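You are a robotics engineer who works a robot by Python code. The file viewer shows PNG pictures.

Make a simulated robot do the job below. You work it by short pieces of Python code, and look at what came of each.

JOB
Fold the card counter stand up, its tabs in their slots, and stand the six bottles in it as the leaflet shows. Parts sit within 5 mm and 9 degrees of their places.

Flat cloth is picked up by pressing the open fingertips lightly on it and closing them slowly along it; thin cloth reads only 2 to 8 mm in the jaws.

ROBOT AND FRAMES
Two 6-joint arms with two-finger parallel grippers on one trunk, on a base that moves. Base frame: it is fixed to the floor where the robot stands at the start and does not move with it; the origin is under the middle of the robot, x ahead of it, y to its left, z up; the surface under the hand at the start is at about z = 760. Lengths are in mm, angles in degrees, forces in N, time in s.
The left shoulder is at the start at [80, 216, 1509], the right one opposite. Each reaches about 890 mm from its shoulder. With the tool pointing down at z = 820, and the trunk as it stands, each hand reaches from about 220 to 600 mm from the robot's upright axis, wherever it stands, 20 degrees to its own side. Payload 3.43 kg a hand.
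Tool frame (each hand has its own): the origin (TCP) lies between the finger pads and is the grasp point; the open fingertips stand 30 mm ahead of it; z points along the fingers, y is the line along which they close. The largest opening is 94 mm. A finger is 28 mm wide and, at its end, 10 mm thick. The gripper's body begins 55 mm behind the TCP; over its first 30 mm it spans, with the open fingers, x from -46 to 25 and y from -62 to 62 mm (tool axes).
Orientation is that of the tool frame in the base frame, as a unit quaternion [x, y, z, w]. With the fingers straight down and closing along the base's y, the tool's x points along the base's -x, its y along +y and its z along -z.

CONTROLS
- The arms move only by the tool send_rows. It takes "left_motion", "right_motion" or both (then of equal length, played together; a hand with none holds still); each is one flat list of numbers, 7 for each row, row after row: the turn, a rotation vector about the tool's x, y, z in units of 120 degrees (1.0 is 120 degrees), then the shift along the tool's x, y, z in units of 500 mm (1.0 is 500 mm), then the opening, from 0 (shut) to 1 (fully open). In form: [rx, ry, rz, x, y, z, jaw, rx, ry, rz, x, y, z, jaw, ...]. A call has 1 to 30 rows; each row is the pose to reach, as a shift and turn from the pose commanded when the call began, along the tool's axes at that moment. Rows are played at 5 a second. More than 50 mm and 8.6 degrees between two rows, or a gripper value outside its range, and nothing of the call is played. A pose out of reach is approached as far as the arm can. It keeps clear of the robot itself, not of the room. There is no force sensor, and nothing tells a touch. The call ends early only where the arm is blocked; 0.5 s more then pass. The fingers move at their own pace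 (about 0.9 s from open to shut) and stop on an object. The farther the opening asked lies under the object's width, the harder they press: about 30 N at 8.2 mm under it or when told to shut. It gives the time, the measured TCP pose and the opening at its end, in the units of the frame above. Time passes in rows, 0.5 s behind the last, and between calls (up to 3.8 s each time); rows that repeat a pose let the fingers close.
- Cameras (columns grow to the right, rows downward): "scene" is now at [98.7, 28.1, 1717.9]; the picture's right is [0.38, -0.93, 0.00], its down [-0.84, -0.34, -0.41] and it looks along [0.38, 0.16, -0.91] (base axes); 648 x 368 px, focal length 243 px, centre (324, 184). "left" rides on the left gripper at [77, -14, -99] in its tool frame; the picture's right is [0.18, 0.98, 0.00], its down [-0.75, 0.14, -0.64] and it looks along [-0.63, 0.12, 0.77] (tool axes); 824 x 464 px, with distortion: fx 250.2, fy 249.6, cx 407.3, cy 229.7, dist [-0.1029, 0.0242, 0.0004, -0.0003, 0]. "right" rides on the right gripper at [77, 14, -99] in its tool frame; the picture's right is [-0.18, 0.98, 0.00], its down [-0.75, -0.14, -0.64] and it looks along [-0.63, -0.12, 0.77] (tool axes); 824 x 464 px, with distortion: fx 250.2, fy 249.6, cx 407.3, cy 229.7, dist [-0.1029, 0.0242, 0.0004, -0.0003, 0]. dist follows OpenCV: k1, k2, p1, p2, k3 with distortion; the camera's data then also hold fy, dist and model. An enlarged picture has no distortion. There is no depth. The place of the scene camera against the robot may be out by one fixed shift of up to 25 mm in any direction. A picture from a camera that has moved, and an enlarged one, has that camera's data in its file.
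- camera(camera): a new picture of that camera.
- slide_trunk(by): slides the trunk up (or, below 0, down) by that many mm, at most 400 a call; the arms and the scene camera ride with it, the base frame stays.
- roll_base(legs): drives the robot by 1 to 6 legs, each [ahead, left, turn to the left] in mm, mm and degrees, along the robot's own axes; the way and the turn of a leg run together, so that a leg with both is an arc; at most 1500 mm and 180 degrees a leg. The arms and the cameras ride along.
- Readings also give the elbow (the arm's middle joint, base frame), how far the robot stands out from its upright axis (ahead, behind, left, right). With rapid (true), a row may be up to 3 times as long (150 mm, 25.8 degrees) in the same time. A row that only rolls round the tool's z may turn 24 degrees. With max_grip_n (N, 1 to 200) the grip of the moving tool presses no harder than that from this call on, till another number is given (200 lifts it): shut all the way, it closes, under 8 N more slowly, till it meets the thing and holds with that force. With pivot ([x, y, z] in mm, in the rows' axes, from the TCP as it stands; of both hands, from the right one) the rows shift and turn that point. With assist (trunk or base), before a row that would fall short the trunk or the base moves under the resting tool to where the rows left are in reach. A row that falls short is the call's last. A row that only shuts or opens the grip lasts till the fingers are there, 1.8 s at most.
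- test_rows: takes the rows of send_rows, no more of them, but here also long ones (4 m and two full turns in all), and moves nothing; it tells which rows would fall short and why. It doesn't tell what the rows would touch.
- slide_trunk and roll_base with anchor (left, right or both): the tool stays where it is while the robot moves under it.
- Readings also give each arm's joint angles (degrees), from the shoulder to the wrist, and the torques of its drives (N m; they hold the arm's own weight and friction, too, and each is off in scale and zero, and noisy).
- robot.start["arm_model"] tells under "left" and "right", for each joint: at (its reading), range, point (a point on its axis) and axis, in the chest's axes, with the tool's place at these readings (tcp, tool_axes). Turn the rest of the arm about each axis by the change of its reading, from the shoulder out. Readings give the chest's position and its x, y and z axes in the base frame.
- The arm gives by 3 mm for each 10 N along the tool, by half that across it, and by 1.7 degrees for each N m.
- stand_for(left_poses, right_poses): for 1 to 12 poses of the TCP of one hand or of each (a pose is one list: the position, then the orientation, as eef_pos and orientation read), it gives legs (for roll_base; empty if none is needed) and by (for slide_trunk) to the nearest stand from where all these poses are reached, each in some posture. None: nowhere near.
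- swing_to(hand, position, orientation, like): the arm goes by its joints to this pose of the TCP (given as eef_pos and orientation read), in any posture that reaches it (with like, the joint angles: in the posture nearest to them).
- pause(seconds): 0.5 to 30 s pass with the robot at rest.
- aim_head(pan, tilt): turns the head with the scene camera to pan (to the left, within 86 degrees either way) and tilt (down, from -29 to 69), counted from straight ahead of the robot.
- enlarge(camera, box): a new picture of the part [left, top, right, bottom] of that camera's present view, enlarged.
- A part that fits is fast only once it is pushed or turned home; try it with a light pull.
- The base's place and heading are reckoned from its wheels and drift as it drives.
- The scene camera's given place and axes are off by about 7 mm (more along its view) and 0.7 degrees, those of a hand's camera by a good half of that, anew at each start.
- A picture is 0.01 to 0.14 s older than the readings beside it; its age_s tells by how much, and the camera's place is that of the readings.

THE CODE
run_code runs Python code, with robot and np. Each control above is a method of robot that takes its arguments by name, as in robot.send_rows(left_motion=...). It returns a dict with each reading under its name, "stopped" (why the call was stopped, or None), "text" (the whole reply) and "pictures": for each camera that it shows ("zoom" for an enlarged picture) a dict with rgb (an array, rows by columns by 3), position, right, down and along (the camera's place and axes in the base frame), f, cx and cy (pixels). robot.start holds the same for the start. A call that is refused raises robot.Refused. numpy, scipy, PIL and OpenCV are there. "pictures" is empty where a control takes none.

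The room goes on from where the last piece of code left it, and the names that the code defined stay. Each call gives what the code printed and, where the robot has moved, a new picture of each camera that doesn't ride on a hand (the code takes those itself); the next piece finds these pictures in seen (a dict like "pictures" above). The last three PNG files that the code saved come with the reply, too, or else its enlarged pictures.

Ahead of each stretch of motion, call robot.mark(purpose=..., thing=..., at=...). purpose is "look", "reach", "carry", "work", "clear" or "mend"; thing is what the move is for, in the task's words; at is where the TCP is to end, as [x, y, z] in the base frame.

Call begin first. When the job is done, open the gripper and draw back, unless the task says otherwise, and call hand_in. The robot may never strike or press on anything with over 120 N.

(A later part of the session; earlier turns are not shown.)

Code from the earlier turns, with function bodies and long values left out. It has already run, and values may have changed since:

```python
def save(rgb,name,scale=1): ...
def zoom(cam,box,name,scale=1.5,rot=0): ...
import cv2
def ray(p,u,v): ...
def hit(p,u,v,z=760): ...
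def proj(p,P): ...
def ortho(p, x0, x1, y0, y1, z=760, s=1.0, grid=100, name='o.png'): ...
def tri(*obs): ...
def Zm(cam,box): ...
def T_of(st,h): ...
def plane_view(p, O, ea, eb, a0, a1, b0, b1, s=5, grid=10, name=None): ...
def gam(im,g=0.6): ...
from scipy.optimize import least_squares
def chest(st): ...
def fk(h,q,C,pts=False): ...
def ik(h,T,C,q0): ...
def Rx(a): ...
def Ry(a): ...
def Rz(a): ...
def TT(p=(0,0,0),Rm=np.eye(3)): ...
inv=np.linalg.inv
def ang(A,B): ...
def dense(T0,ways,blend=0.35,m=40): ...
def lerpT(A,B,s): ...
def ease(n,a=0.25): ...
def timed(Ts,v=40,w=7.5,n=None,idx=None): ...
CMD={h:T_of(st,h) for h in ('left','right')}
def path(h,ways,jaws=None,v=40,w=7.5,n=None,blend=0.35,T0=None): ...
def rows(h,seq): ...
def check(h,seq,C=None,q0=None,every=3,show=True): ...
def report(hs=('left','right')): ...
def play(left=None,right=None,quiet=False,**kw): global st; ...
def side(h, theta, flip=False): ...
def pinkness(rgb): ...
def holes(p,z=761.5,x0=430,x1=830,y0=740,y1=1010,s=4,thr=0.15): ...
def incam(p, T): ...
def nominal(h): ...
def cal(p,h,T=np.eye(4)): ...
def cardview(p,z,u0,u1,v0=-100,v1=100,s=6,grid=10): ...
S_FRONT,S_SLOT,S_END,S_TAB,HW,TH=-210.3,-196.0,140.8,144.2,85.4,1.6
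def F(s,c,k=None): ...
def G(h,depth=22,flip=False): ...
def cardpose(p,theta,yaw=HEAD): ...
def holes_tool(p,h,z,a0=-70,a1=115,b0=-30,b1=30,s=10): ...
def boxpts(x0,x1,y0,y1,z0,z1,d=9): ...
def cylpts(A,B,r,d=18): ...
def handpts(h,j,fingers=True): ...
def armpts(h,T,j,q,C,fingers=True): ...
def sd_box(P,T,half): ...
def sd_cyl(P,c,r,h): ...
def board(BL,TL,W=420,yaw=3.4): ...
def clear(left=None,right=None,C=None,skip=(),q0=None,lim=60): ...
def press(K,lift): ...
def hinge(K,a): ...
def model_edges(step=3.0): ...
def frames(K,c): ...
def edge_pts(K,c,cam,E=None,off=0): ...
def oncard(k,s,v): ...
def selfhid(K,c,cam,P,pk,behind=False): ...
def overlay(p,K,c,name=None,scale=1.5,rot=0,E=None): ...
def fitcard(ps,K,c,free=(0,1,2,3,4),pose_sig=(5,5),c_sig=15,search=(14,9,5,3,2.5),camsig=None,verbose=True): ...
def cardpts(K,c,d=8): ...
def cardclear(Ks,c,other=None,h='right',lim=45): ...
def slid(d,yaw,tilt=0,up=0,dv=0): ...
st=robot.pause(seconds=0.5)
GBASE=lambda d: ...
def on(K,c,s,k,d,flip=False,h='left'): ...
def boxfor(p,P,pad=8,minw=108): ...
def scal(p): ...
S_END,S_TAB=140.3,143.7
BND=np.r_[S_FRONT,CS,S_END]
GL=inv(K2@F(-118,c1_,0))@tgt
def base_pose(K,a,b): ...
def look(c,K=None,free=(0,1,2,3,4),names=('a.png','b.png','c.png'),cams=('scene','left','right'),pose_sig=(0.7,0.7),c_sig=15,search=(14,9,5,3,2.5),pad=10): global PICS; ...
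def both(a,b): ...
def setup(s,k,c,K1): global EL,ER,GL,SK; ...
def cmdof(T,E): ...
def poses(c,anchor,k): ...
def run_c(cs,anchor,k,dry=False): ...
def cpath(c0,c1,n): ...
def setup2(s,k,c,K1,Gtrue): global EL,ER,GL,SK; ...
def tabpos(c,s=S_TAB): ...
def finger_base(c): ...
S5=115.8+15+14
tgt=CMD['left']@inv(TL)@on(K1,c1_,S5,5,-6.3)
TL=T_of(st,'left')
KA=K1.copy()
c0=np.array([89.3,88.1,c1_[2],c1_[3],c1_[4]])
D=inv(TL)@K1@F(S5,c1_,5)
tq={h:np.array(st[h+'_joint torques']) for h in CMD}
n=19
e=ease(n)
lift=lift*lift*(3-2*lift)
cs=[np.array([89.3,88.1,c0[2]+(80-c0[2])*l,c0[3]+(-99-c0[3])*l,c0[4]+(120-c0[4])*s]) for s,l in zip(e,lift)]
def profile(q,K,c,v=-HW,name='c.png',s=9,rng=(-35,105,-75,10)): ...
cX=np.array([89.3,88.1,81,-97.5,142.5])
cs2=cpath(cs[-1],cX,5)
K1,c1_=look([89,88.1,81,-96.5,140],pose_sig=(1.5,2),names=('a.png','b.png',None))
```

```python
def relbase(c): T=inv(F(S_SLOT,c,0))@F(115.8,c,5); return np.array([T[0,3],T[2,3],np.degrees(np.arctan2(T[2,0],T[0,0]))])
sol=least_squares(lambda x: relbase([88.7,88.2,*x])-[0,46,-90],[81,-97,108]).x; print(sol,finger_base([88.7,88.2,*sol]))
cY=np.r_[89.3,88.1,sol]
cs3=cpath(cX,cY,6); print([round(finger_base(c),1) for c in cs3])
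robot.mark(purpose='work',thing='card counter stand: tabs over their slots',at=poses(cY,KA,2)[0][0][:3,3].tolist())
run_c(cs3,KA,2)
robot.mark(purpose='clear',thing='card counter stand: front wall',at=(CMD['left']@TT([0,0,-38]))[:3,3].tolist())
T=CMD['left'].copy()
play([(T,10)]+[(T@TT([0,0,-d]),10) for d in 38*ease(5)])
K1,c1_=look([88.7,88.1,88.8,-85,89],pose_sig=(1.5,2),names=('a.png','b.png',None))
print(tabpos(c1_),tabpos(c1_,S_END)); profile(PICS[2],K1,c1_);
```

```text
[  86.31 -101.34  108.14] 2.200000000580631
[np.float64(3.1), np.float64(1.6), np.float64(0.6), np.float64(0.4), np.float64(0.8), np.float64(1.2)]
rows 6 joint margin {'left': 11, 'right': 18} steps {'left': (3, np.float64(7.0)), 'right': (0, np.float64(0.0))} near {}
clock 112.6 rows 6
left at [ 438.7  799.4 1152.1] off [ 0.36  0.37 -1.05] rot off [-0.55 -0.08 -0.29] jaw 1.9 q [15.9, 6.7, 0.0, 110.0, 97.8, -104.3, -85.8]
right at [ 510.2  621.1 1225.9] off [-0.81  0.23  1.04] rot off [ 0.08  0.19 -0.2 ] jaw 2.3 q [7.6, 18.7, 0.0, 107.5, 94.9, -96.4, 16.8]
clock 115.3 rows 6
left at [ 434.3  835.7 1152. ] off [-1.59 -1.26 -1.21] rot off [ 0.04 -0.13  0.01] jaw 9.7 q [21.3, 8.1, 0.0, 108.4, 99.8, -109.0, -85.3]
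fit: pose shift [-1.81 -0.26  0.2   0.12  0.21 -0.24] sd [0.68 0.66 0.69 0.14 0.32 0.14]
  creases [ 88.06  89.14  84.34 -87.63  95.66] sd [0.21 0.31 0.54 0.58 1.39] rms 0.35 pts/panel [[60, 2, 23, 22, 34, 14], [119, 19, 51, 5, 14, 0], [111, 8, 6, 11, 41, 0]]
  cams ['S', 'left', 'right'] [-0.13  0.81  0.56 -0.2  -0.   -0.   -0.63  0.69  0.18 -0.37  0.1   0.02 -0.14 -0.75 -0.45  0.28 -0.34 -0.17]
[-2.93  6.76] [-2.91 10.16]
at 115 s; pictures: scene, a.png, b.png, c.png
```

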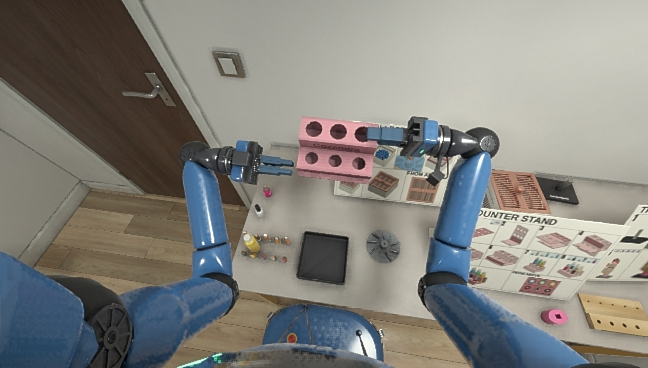

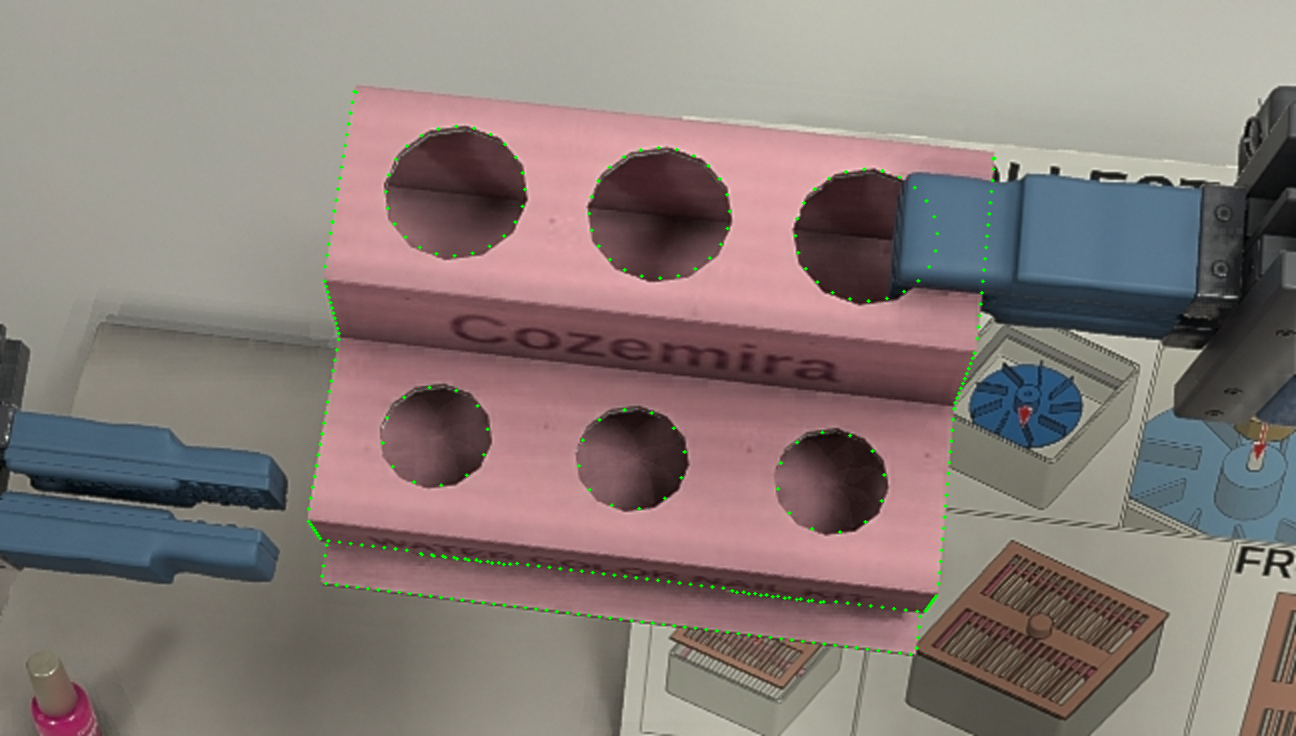

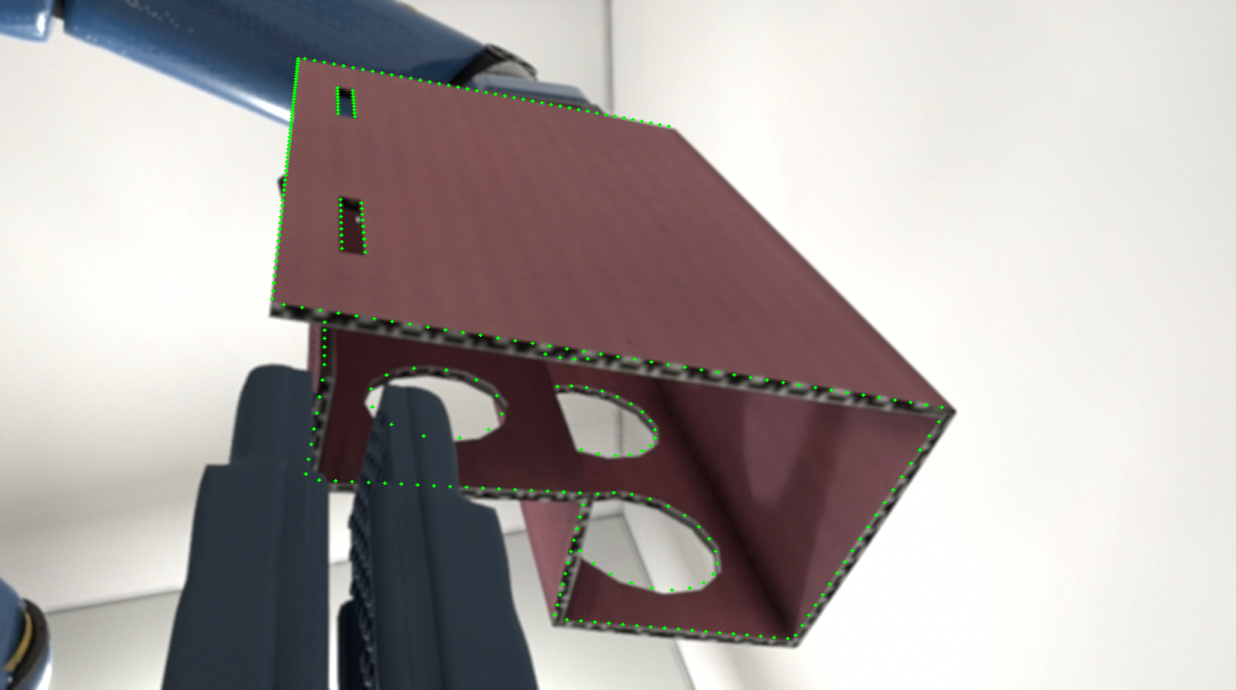

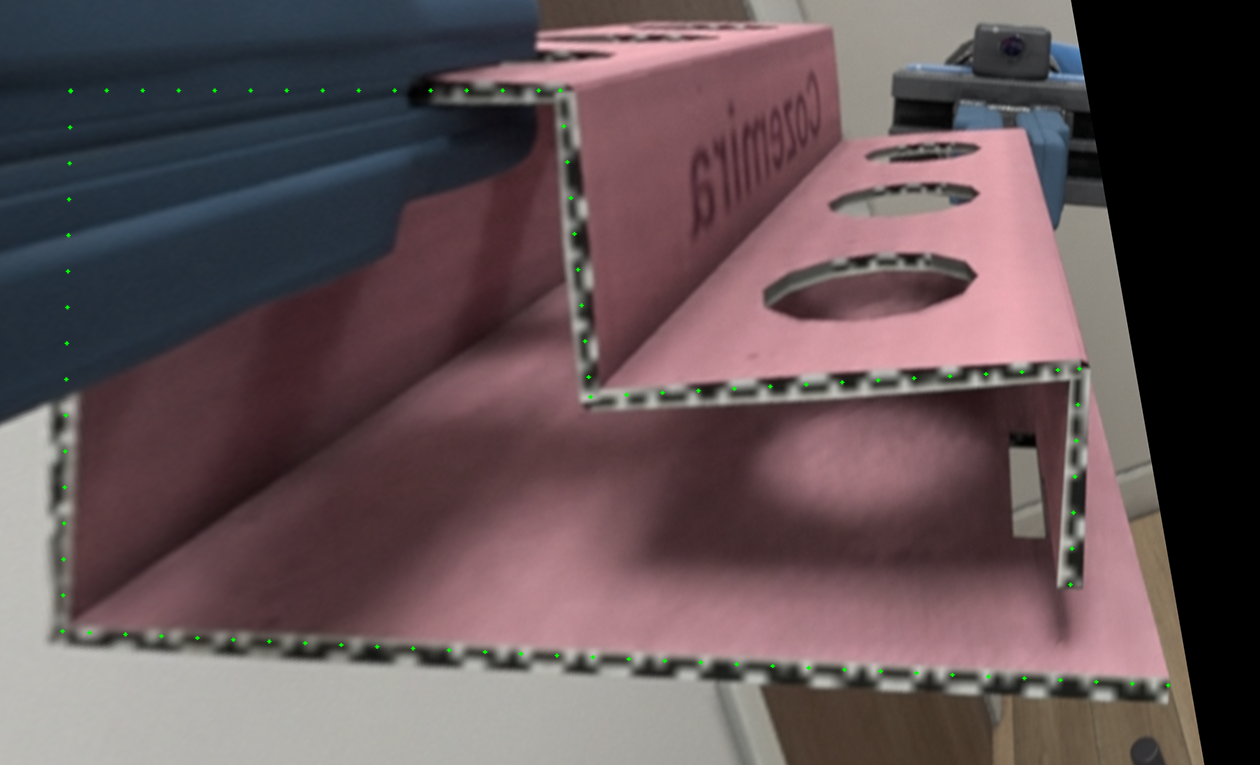

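```python
TH=2.0
K1,c1_=look(c1_,K=K1,pose_sig=(1.5,2),names=(None,None,None)); print(tabpos(c1_))
TL=T_of(st,'left'); KR=inv(T_of(st,'right'))@K1; print(KR)
tgt=CMD['left']@inv(TL)@on(K1,c1_,92,4,-7)
w=tgt@TT([0,0,-42])
sl=path('left',[w,tgt],[17,15],w=7.8,v=25,blend=[7])
clear(sl,None); print([d['hand'] for d in cardclear([CMD['right']@KR]*len(sl),c1_,sl,'left')])
robot.mark(purpose='reach',thing='card counter stand: lower shelf',at=tgt[:3,3].tolist())
play(sl+[(tgt,0)]*3)
K1,c1_=look(c1_,K=K1,pose_sig=(1.5,2),names=('a.png','b.png',None))
print(tabpos(c1_),tabpos(c1_,S_END)); profile(PICS[2],K1,c1_); print(inv(T_of(st,'left'))@K1@F(92,c1_,4))
```

```text
fit: pose shift [-0.51 -0.03  0.1  -0.02 -0.08  0.01] sd [0.68 0.66 0.69 0.14 0.31 0.14]
  creases [ 87.96  89.37  84.35 -87.87  95.74] sd [0.21 0.29 0.51 0.55 1.35] rms 0.35 pts/panel [[59, 2, 24, 22, 34, 14], [118, 19, 52, 5, 13, 0], [110, 8, 7, 11, 41, 0]]
  cams ['S', 'left', 'right'] [-0.05  0.81  0.65 -0.2  -0.03  0.   -0.35  0.53  0.23 -0.35  0.16  0.04  0.14 -0.67 -0.37  0.32 -0.29 -0.18]
[-2.75  6.72]
[[ 1.   -0.01  0.   -1.27]
 [ 0.   -0.   -1.    0.03]
 [ 0.01  1.   -0.   91.24]
 [ 0.    0.    0.    1.  ]]
rows 18 joint margin {'left': 6, 'right': 18} steps {'left': (16, np.float64(7.7)), 'right': (0, np.float64(0.0))} near {}
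[14, 14, 14, 15, 15, 16, 16, 17, 17, 18, 18, 19, 19, 19, 9, 6, 6, 5]
clock 120.2 rows 21
left at [ 452.1  802.5 1177.1] off [-0.9   0.07 -0.23] rot off [ 0.13  0.07 -0.14] jaw 2.6 q [15.7, 10.1, 0.0, 110.8, 97.9, -103.5, 15.9]
fit: pose shift [ 0.23 -0.17 -0.36 -0.42  0.4   0.16] sd [0.69 0.68 0.71 0.16 0.34 0.14]
  creases [ 88.43  88.64  85.72 -89.18  96.87] sd [0.27 0.35 0.59 0.59 0.72] rms 0.27 pts/panel [[59, 2, 24, 22, 24, 14], [97, 0, 16, 12, 22, 15], [111, 9, 7, 11, 28, 0]]
  cams ['S', 'left', 'right'] [ 0.05  1.23  0.28 -0.16 -0.04 -0.1  -0.42  0.44  0.23 -0.2  -0.02  0.14  0.56 -0.55 -0.39  0.29 -0.03 -0.18]
[-2.1   7.09] [-2.13 10.49]
[[ 1.    0.    0.    0.48]
 [-0.   -0.01  1.   -0.1 ]
 [ 0.   -1.   -0.01 93.46]
 [ 0.    0.    0.    1.  ]]
at 120 s; pictures: scene, a.png, b.png, c.png
```

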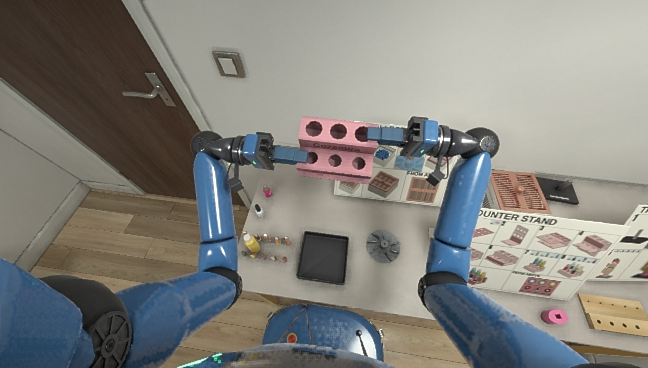

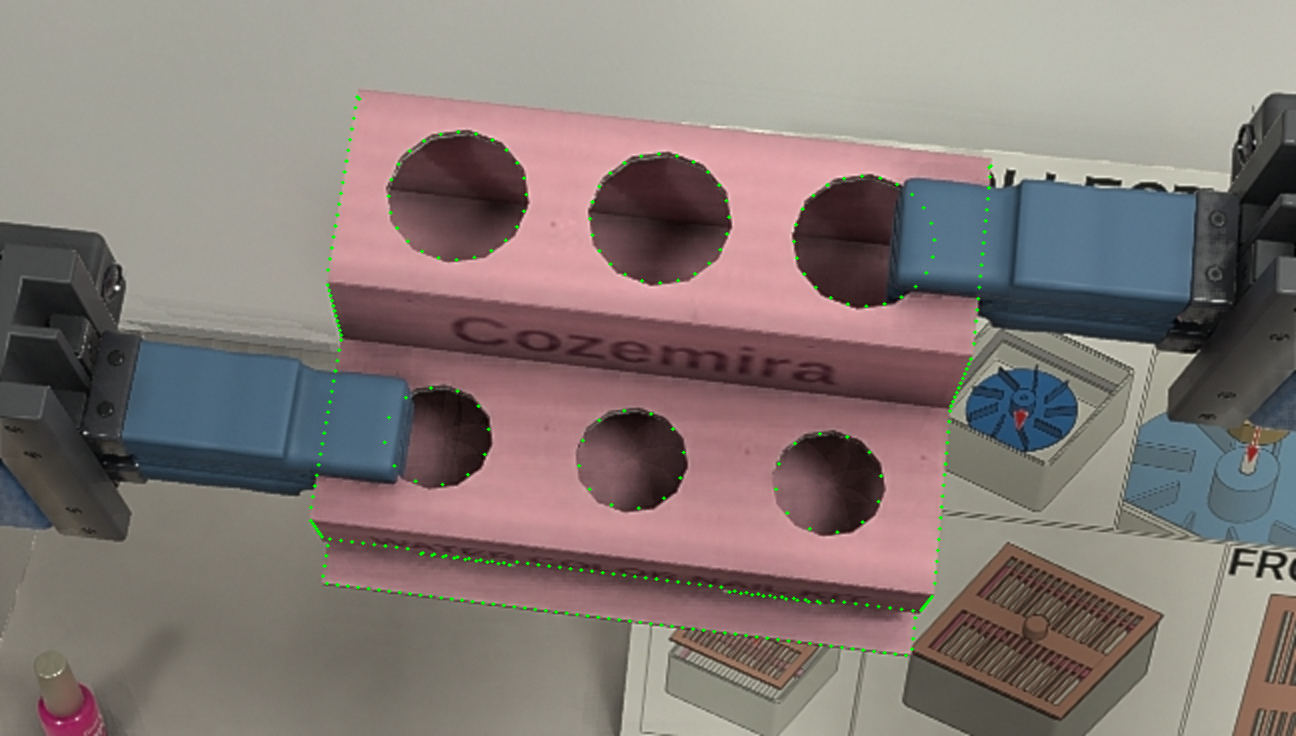

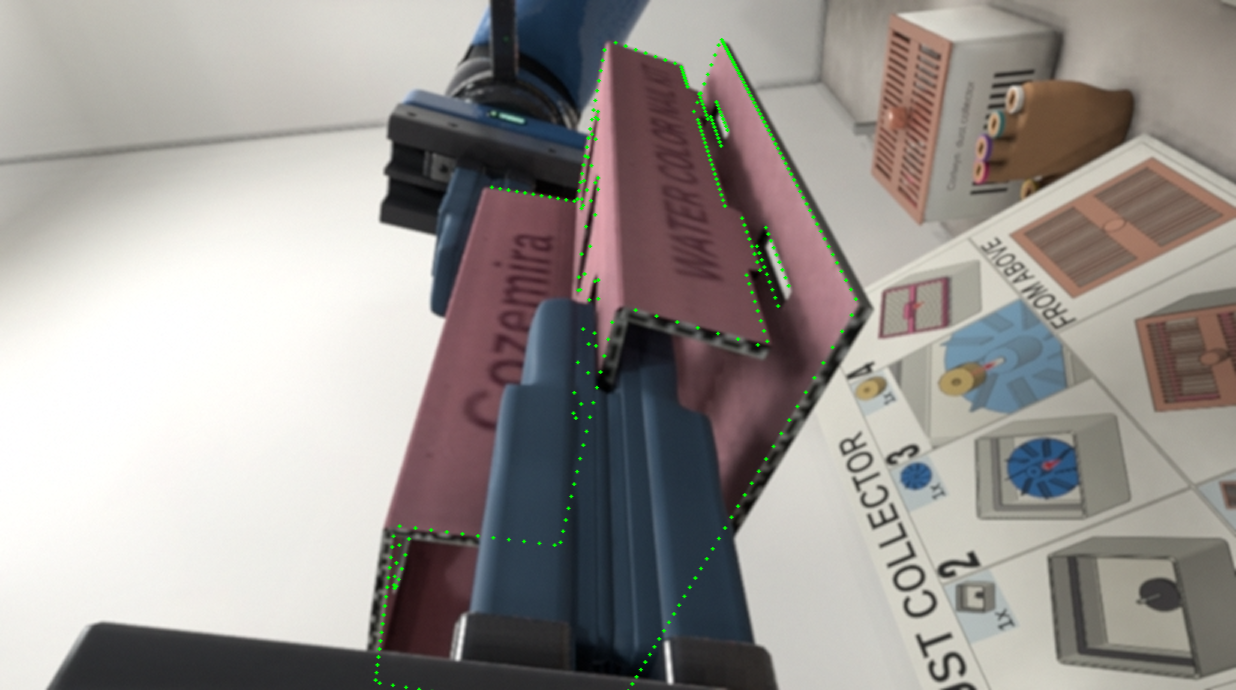

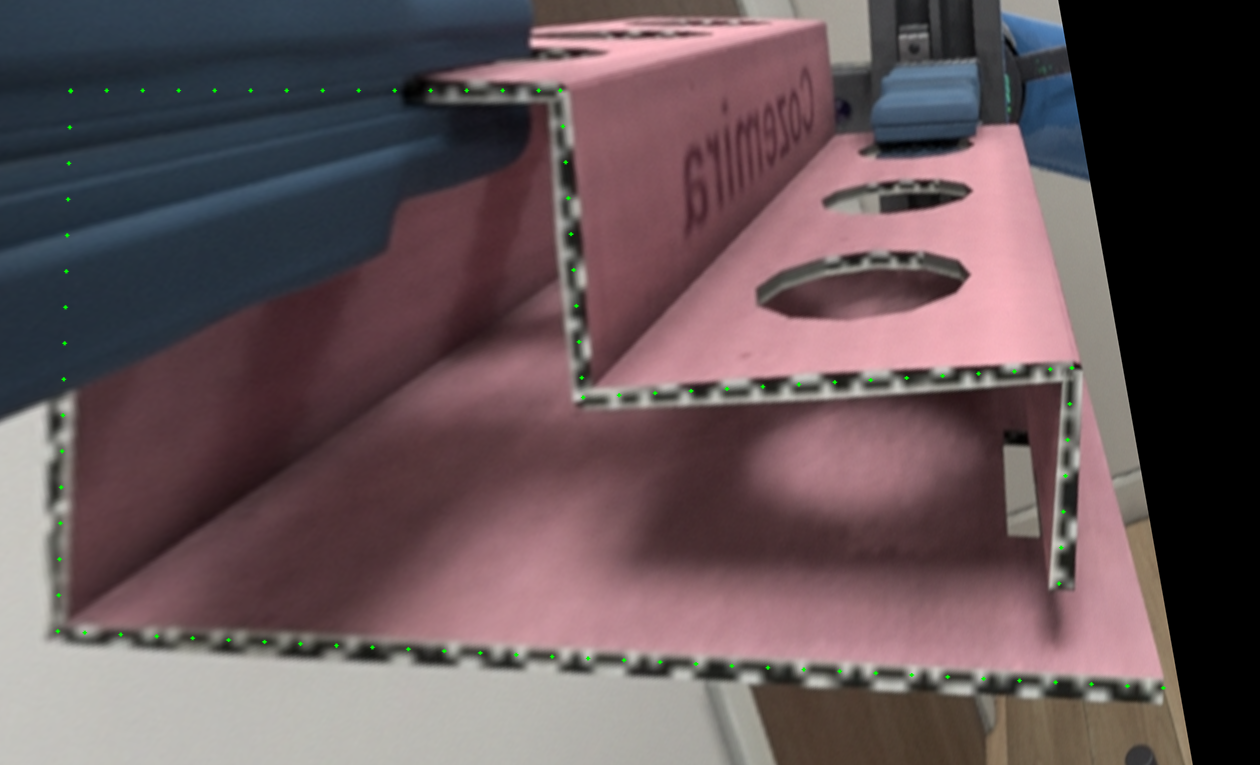

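```python
TL=T_of(st,'left'); KR=inv(T_of(st,'right'))@K1
Wl=inv(TL)@K1@F(115.8+19.5,c1_,5); gap=Wl[0,3]-1.1-14; print('gap to the wall',gap)
TG0=CMD['left'].copy(); Tp=TG0@TT([gap+5.5,-0.5,0])
robot.mark(purpose='work',thing='card counter stand: square the front wall',at=Tp[:3,3].tolist())
play([(TG0,21)]+[(lerpT(TG0,Tp,s),21) for s in ease(4)])
K1,c2_=look([88.4,88.6,83,-89,92],K=K1,pose_sig=(1.5,2),names=(None,'b.png',None))
print(tabpos(c2_)); profile(PICS[2],K1,c2_);
```

```text
gap to the wall 6.893970193468753
clock 122.0 rows 5
left at [ 439.1  801.7 1174.9] off [-1.87  0.07  0.5 ] rot off [ 0.12 -0.01 -0.06] jaw 20.4 q [16.2, 8.0, 0.0, 113.0, 98.1, -103.8, 16.1]
fit: pose shift [ 1.09  0.5   0.29  0.48 -0.35 -0.26] sd [0.73 0.71 0.72 0.17 0.42 0.15]
  creases [ 88.46  88.7   81.87 -86.5   91.39] sd [0.29 0.44 0.65 0.61 0.78] rms 0.30 pts/panel [[59, 2, 24, 22, 24, 14], [85, 0, 0, 11, 24, 17], [69, 8, 5, 11, 41, 1]]
  cams ['S', 'left', 'right'] [-0.11  1.1   0.65 -0.09 -0.03 -0.11 -0.05 -0.04  0.29 -0.22 -0.04  0.05  0.5  -0.33 -0.12  0.37 -0.04 -0.04]
[-7.42  8.54]
at 122 s; pictures: scene, b.png, c.png
```

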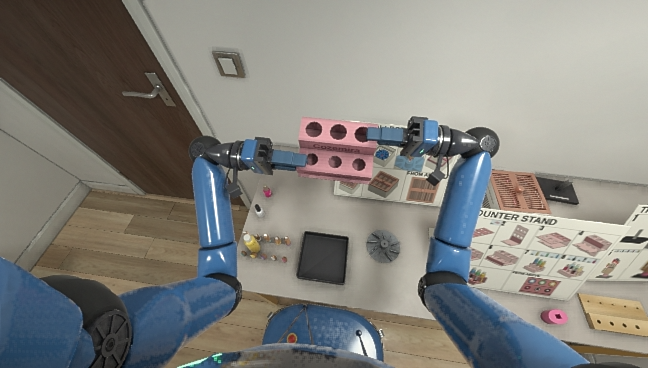

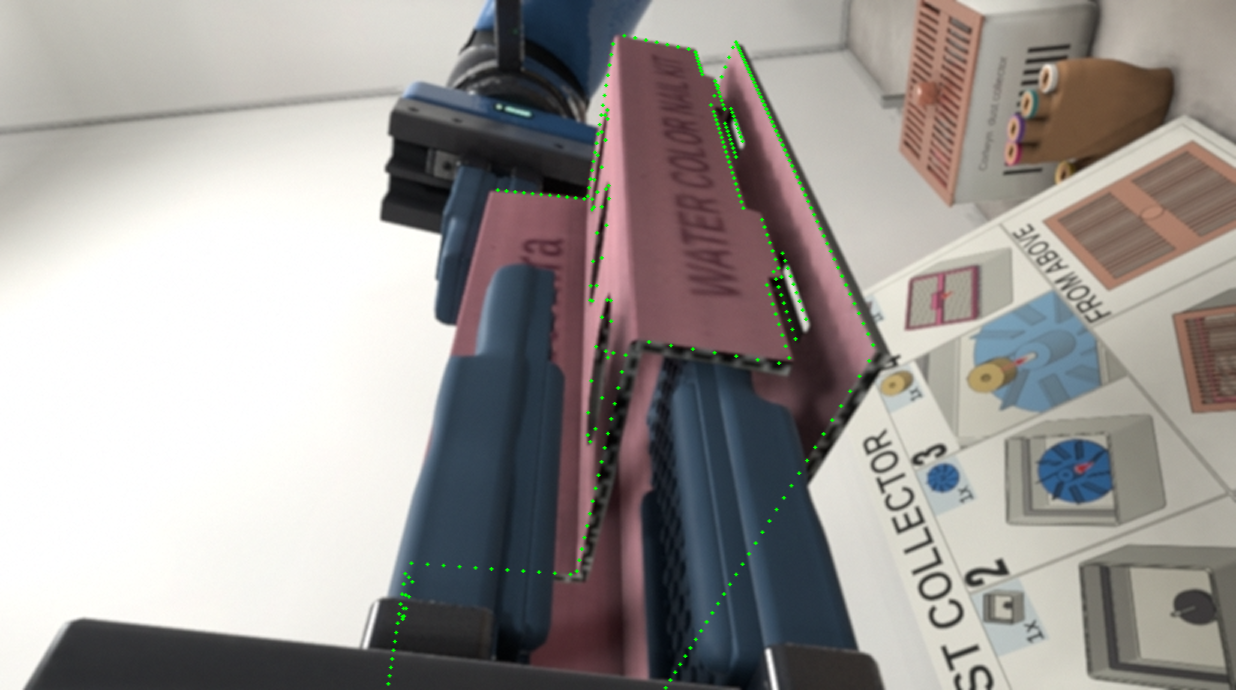

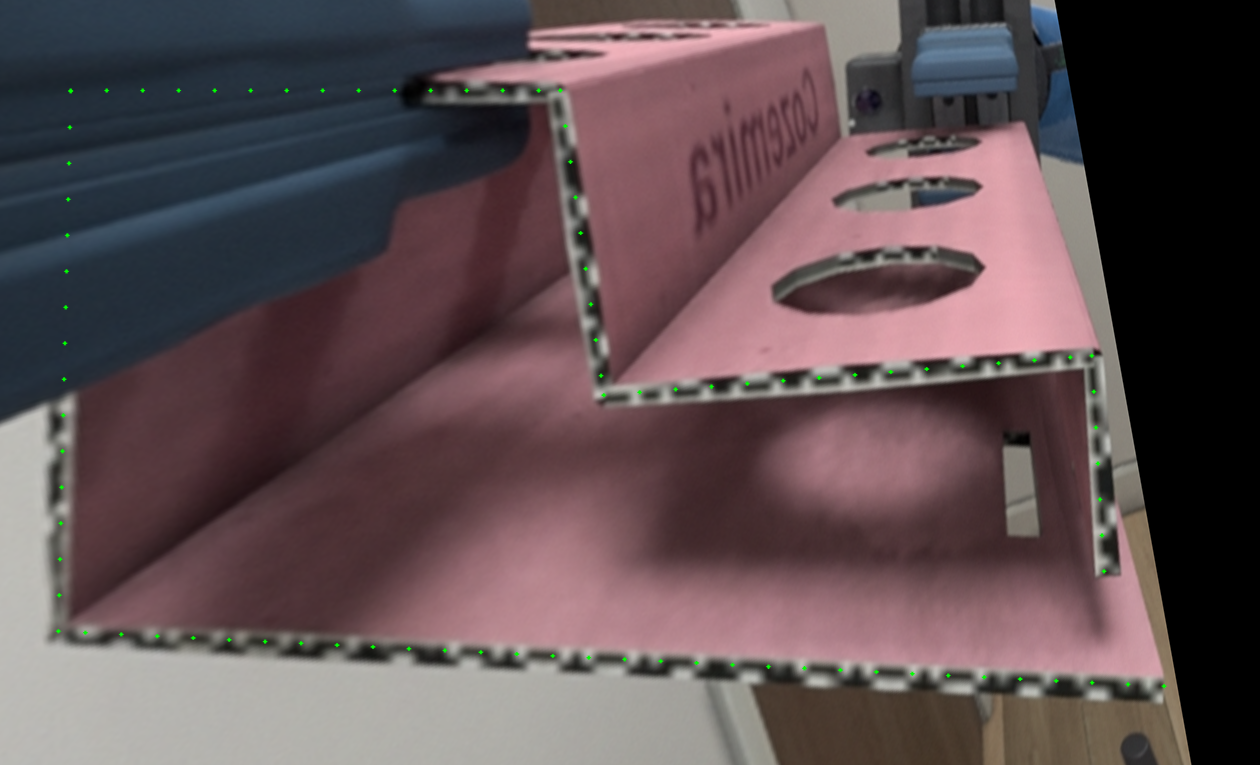

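```python
TL=T_of(st,'left'); ce=np.array([88.45,88.7,83,-86.5,91.4])
tgt=CMD['left']@inv(TL)@on(K1,ce,95,4,-7)
robot.mark(purpose='work',thing='card counter stand: tabs into their slots',at=tgt[:3,3].tolist())
play(path('left',[tgt],[9],n=3)+[(tgt,0)]*2)
K1,c2_=look(ce,K=K1,pose_sig=(1.5,2),names=(None,None,None)); TL=T_of(st,'left'); KR=inv(T_of(st,'right'))@K1; KA=K1.copy()
setup(95,4,c2_,K1); print(GL)
def solve34(c,u,w):
    f=lambda x: tabpos([c[0],c[1],x[0],x[1],c[4]])-[u,w]
    x=least_squares(f,c[2:4]).x; return np.array([c[0],c[1],x[0],x[1],c[4]])
cA=solve34(c2_,0.2,2.8); print(cA,solve34(c2_,0.2,-2))
run_c(cpath(c2_,cA,4),KA,2)
K1,c3_=look(cA,K=K1,pose_sig=(1.5,2),names=(None,'b.png',None)); print(tabpos(c3_)); profile(PICS[2],K1,c3_)
def slotview(K,c,name='a.png'):
    ims=[]
    for h,v in (('left',45),('right',-45)):
        T=T_of(st,h); full=cal(robot.camera(camera=h)['pictures'][h],h,T); uv=proj(full,(K@F(S_SLOT,c,0)@np.r_[0,v,3,1])[:3])
        x0=np.clip(uv[0]-69,0,824-138); y0=np.clip(uv[1]-39,0,464-78); z=Zm(h,[x0,y0,x0+138,y0+78]); ims.append(gam(z['rgb'],0.75))
    save(np.vstack(ims),name,1.2)
slotview(K1,c3_)
```

```text
clock 123.3 rows 5
left at [ 447.2  800.9 1173.7] off [-0.93 -0.05 -0.45] rot off [ 0.06 -0.25 -0.22] jaw 2.6 q [15.7, 9.0, 0.0, 111.3, 98.0, -103.4, 15.1]
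fit: pose shift [-1.74 -0.    0.43  0.13  0.15  0.17] sd [0.72 0.69 0.72 0.16 0.37 0.15]
  creases [ 88.19  89.02  84.77 -87.93  90.58] sd [0.33 0.41 0.68 0.7  0.83] rms 0.35 pts/panel [[58, 2, 24, 22, 24, 14], [82, 0, 14, 12, 16, 15], [104, 8, 6, 11, 27, 0]]
  cams ['S', 'left', 'right'] [ 0.44  0.99  0.23 -0.19 -0.04  0.03 -0.63 -0.18  0.43 -0.32  0.11  0.32 -0.23 -0.03 -0.54  0.35 -0.3  -0.45]
[[ 1.   -0.   -0.    2.39]
 [-0.    0.   -1.   92.1 ]
 [ 0.    1.    0.    0.54]
 [ 0.    0.    0.    1.  ]]
[ 88.19  89.02  91.3  -90.78  90.58] [ 88.19  89.02  86.94 -81.13  90.58]
rows 4 joint margin {'left': 12, 'right': 18} steps {'left': (1, np.float64(1.2)), 'right': (0, np.float64(0.0))} near {}
clock 124.6 rows 4
left at [ 451.7  800.9 1173.2] off [-0.89 -0.34  0.07] rot off [ 0.15  0.08 -0.43] jaw 2.6 q [15.7, 9.7, 0.0, 110.3, 97.8, -103.6, 11.3]
right at [ 510.2  621.4 1225.8] off [-0.81  0.53  0.94] rot off [ 0.09  0.03 -0.2 ] jaw 2.3 q [7.6, 18.7, 0.0, 107.4, 95.0, -96.3, 16.6]
fit: pose shift [ 0.41 -0.11 -0.07 -0.11  0.1   0.46] sd [0.69 0.69 0.71 0.16 0.36 0.15]
  creases [ 88.58  88.42  89.38 -89.09  91.96] sd [0.28 0.37 0.62 0.63 0.8 ] rms 0.28 pts/panel [[62, 2, 24, 22, 24, 14], [93, 0, 14, 12, 17, 15], [101, 9, 7, 11, 28, 0]]
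  cams ['S', 'left', 'right'] [-0.22  1.03  0.49 -0.1  -0.04 -0.18 -0.52  0.95 -0.06 -0.11 -0.17  0.02  0.73 -1.06  0.02  0.32  0.15  0.02]
[-1.    3.47]
at 125 s; pictures: scene, b.png, c.png, a.png
```

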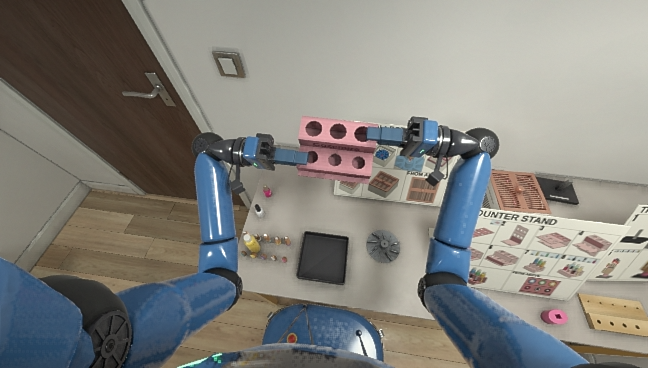

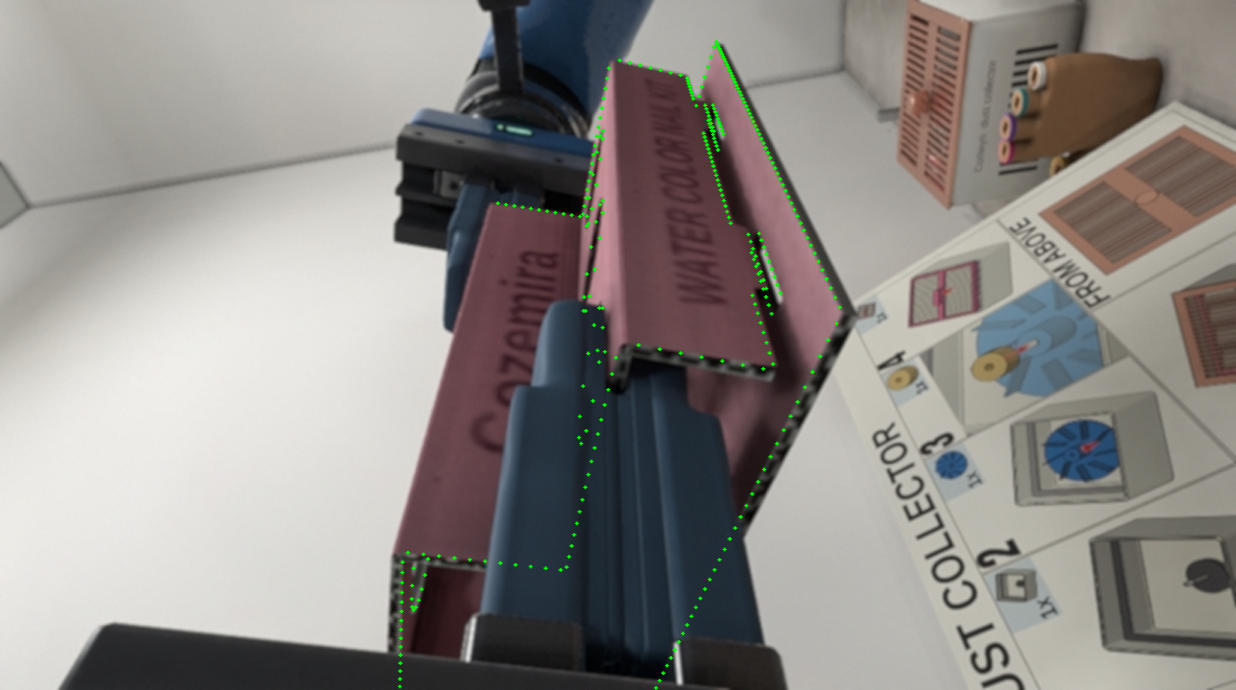

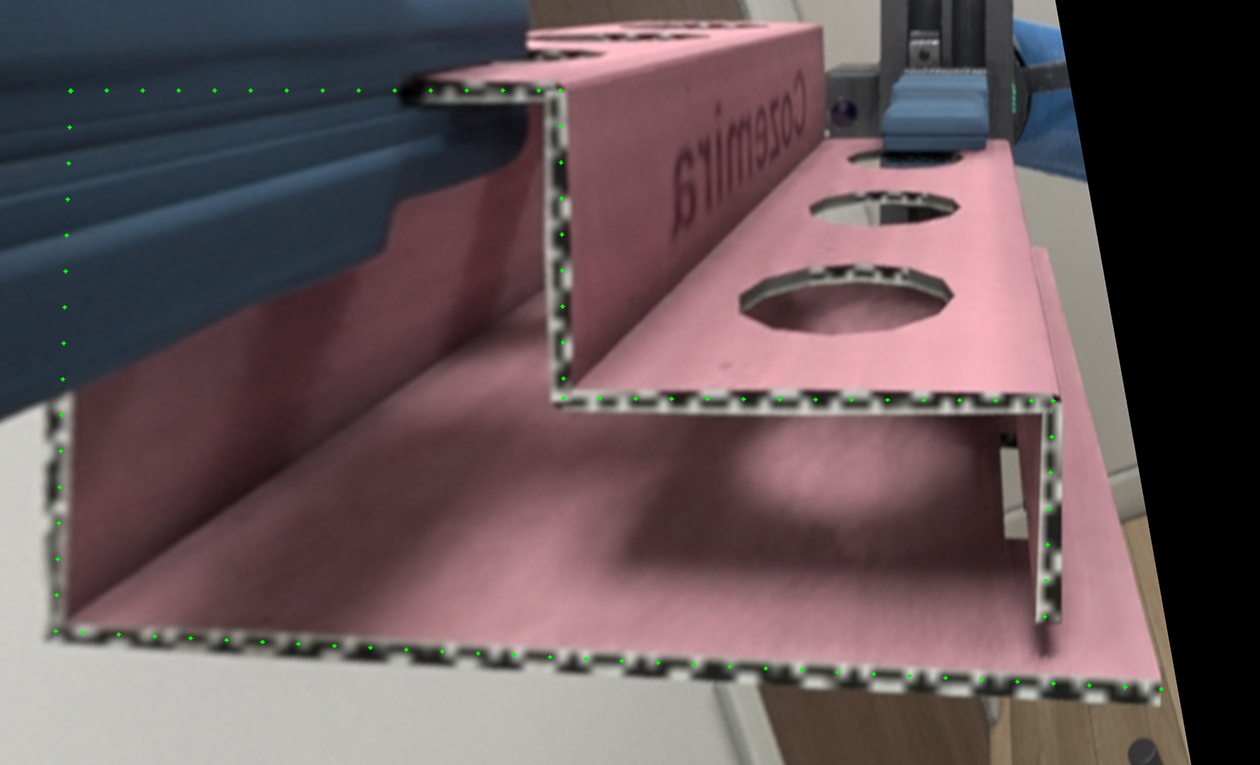

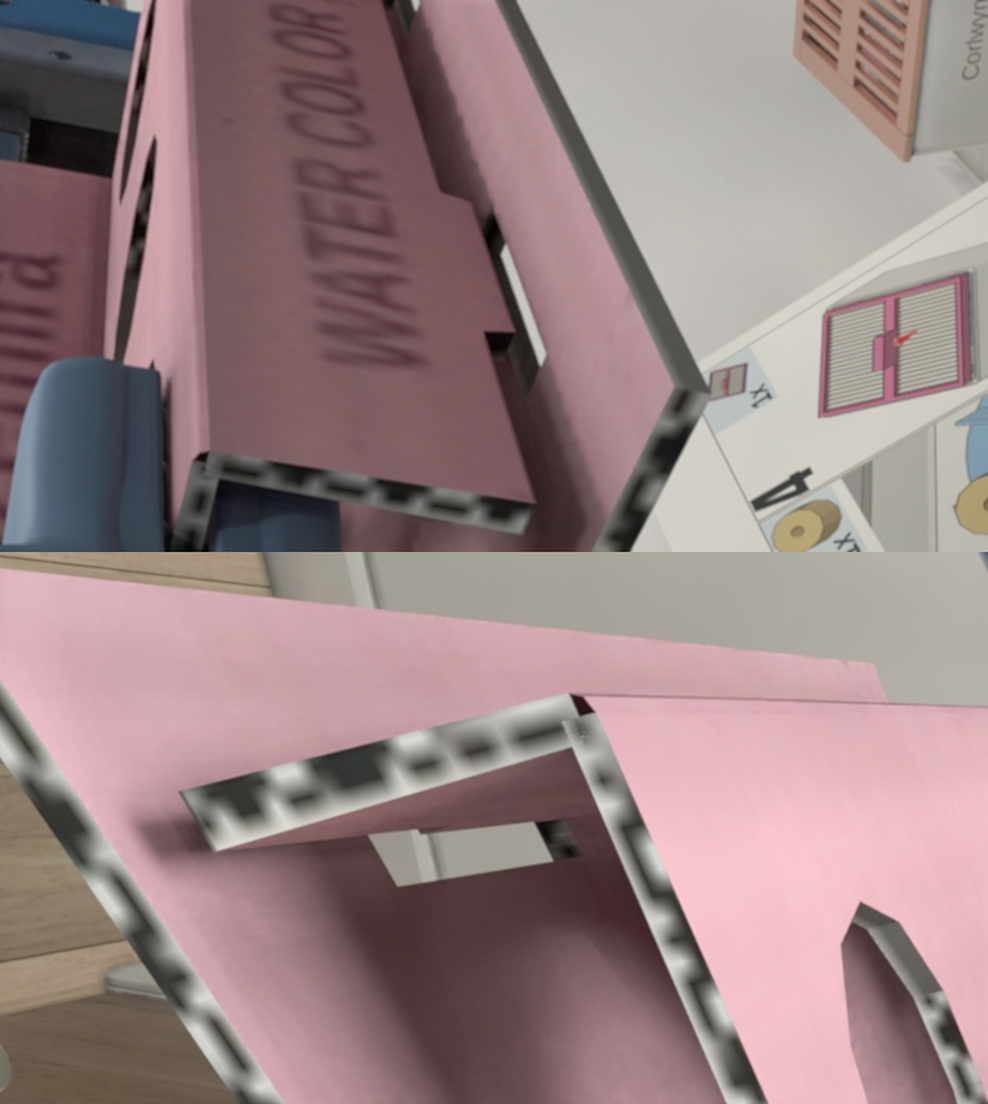

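```python
TH=2.4
def inc(u,w): return cA+(solve34(c3_,u+0.3,w)-c3_)*np.array([0,0,1,1,0])
way=[inc(0.1,2.4),inc(0.2,0.8),inc(0.2,-1.2),inc(0.1,-3.0)]; print(np.array(way))
run_c(way,KA,2); cB=way[-1]
K1,c4_=look(solve34(c3_,0,-2),K=K1,pose_sig=(1.5,2),names=(None,'b.png',None)); print(tabpos(c4_),tabpos(c4_,S_END)); profile(PICS[2],K1,c4_); slotview(K1,c4_)
```

```text
[[ 88.19  89.02  92.84 -91.22  90.58]
 [ 88.19  89.02  91.62 -88.27  90.58]
 [ 88.19  89.02  89.69 -84.08  90.58]
 [ 88.19  89.02  87.56 -79.79  90.58]]
rows 4 joint margin {'left': 12, 'right': 18} steps {'left': (2, np.float64(2.3)), 'right': (0, np.float64(0.0))} near {}
clock 125.9 rows 4
left at [ 451.5  800.4 1168.1] off [-0.85 -0.83 -0.17] rot off [-0.12  0.02 -0.11] jaw 2.6 q [15.5, 9.1, 0.0, 109.8, 97.6, -103.1, 2.9]
right at [ 510.1  620.7 1225.7] off [-0.91 -0.17  0.84] rot off [-0.18  0.26  0.33] jaw 2.3 q [7.7, 19.0, 0.0, 107.2, 95.1, -96.9, 16.7]
fit: pose shift [ 0.94 -0.05  0.39  0.1  -0.17 -0.55] sd [0.69 0.68 0.71 0.16 0.34 0.15]
  creases [ 87.    87.99  89.08 -81.95  91.93] sd [0.27 0.35 0.56 0.64 0.52] rms 0.31 pts/panel [[78, 2, 24, 22, 25, 23], [87, 0, 17, 13, 17, 22], [106, 8, 7, 11, 28, 0]]
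  cams ['S', 'left', 'right'] [-0.8   1.48  0.65 -0.07 -0.04 -0.18 -0.12  0.03  0.21 -0.07 -0.07  0.11  0.58 -0.23 -0.02  0.3   0.09  0.02]
[1.72 0.9 ] [1.48 4.29]
at 126 s; pictures: scene, b.png, c.png, a.png
```

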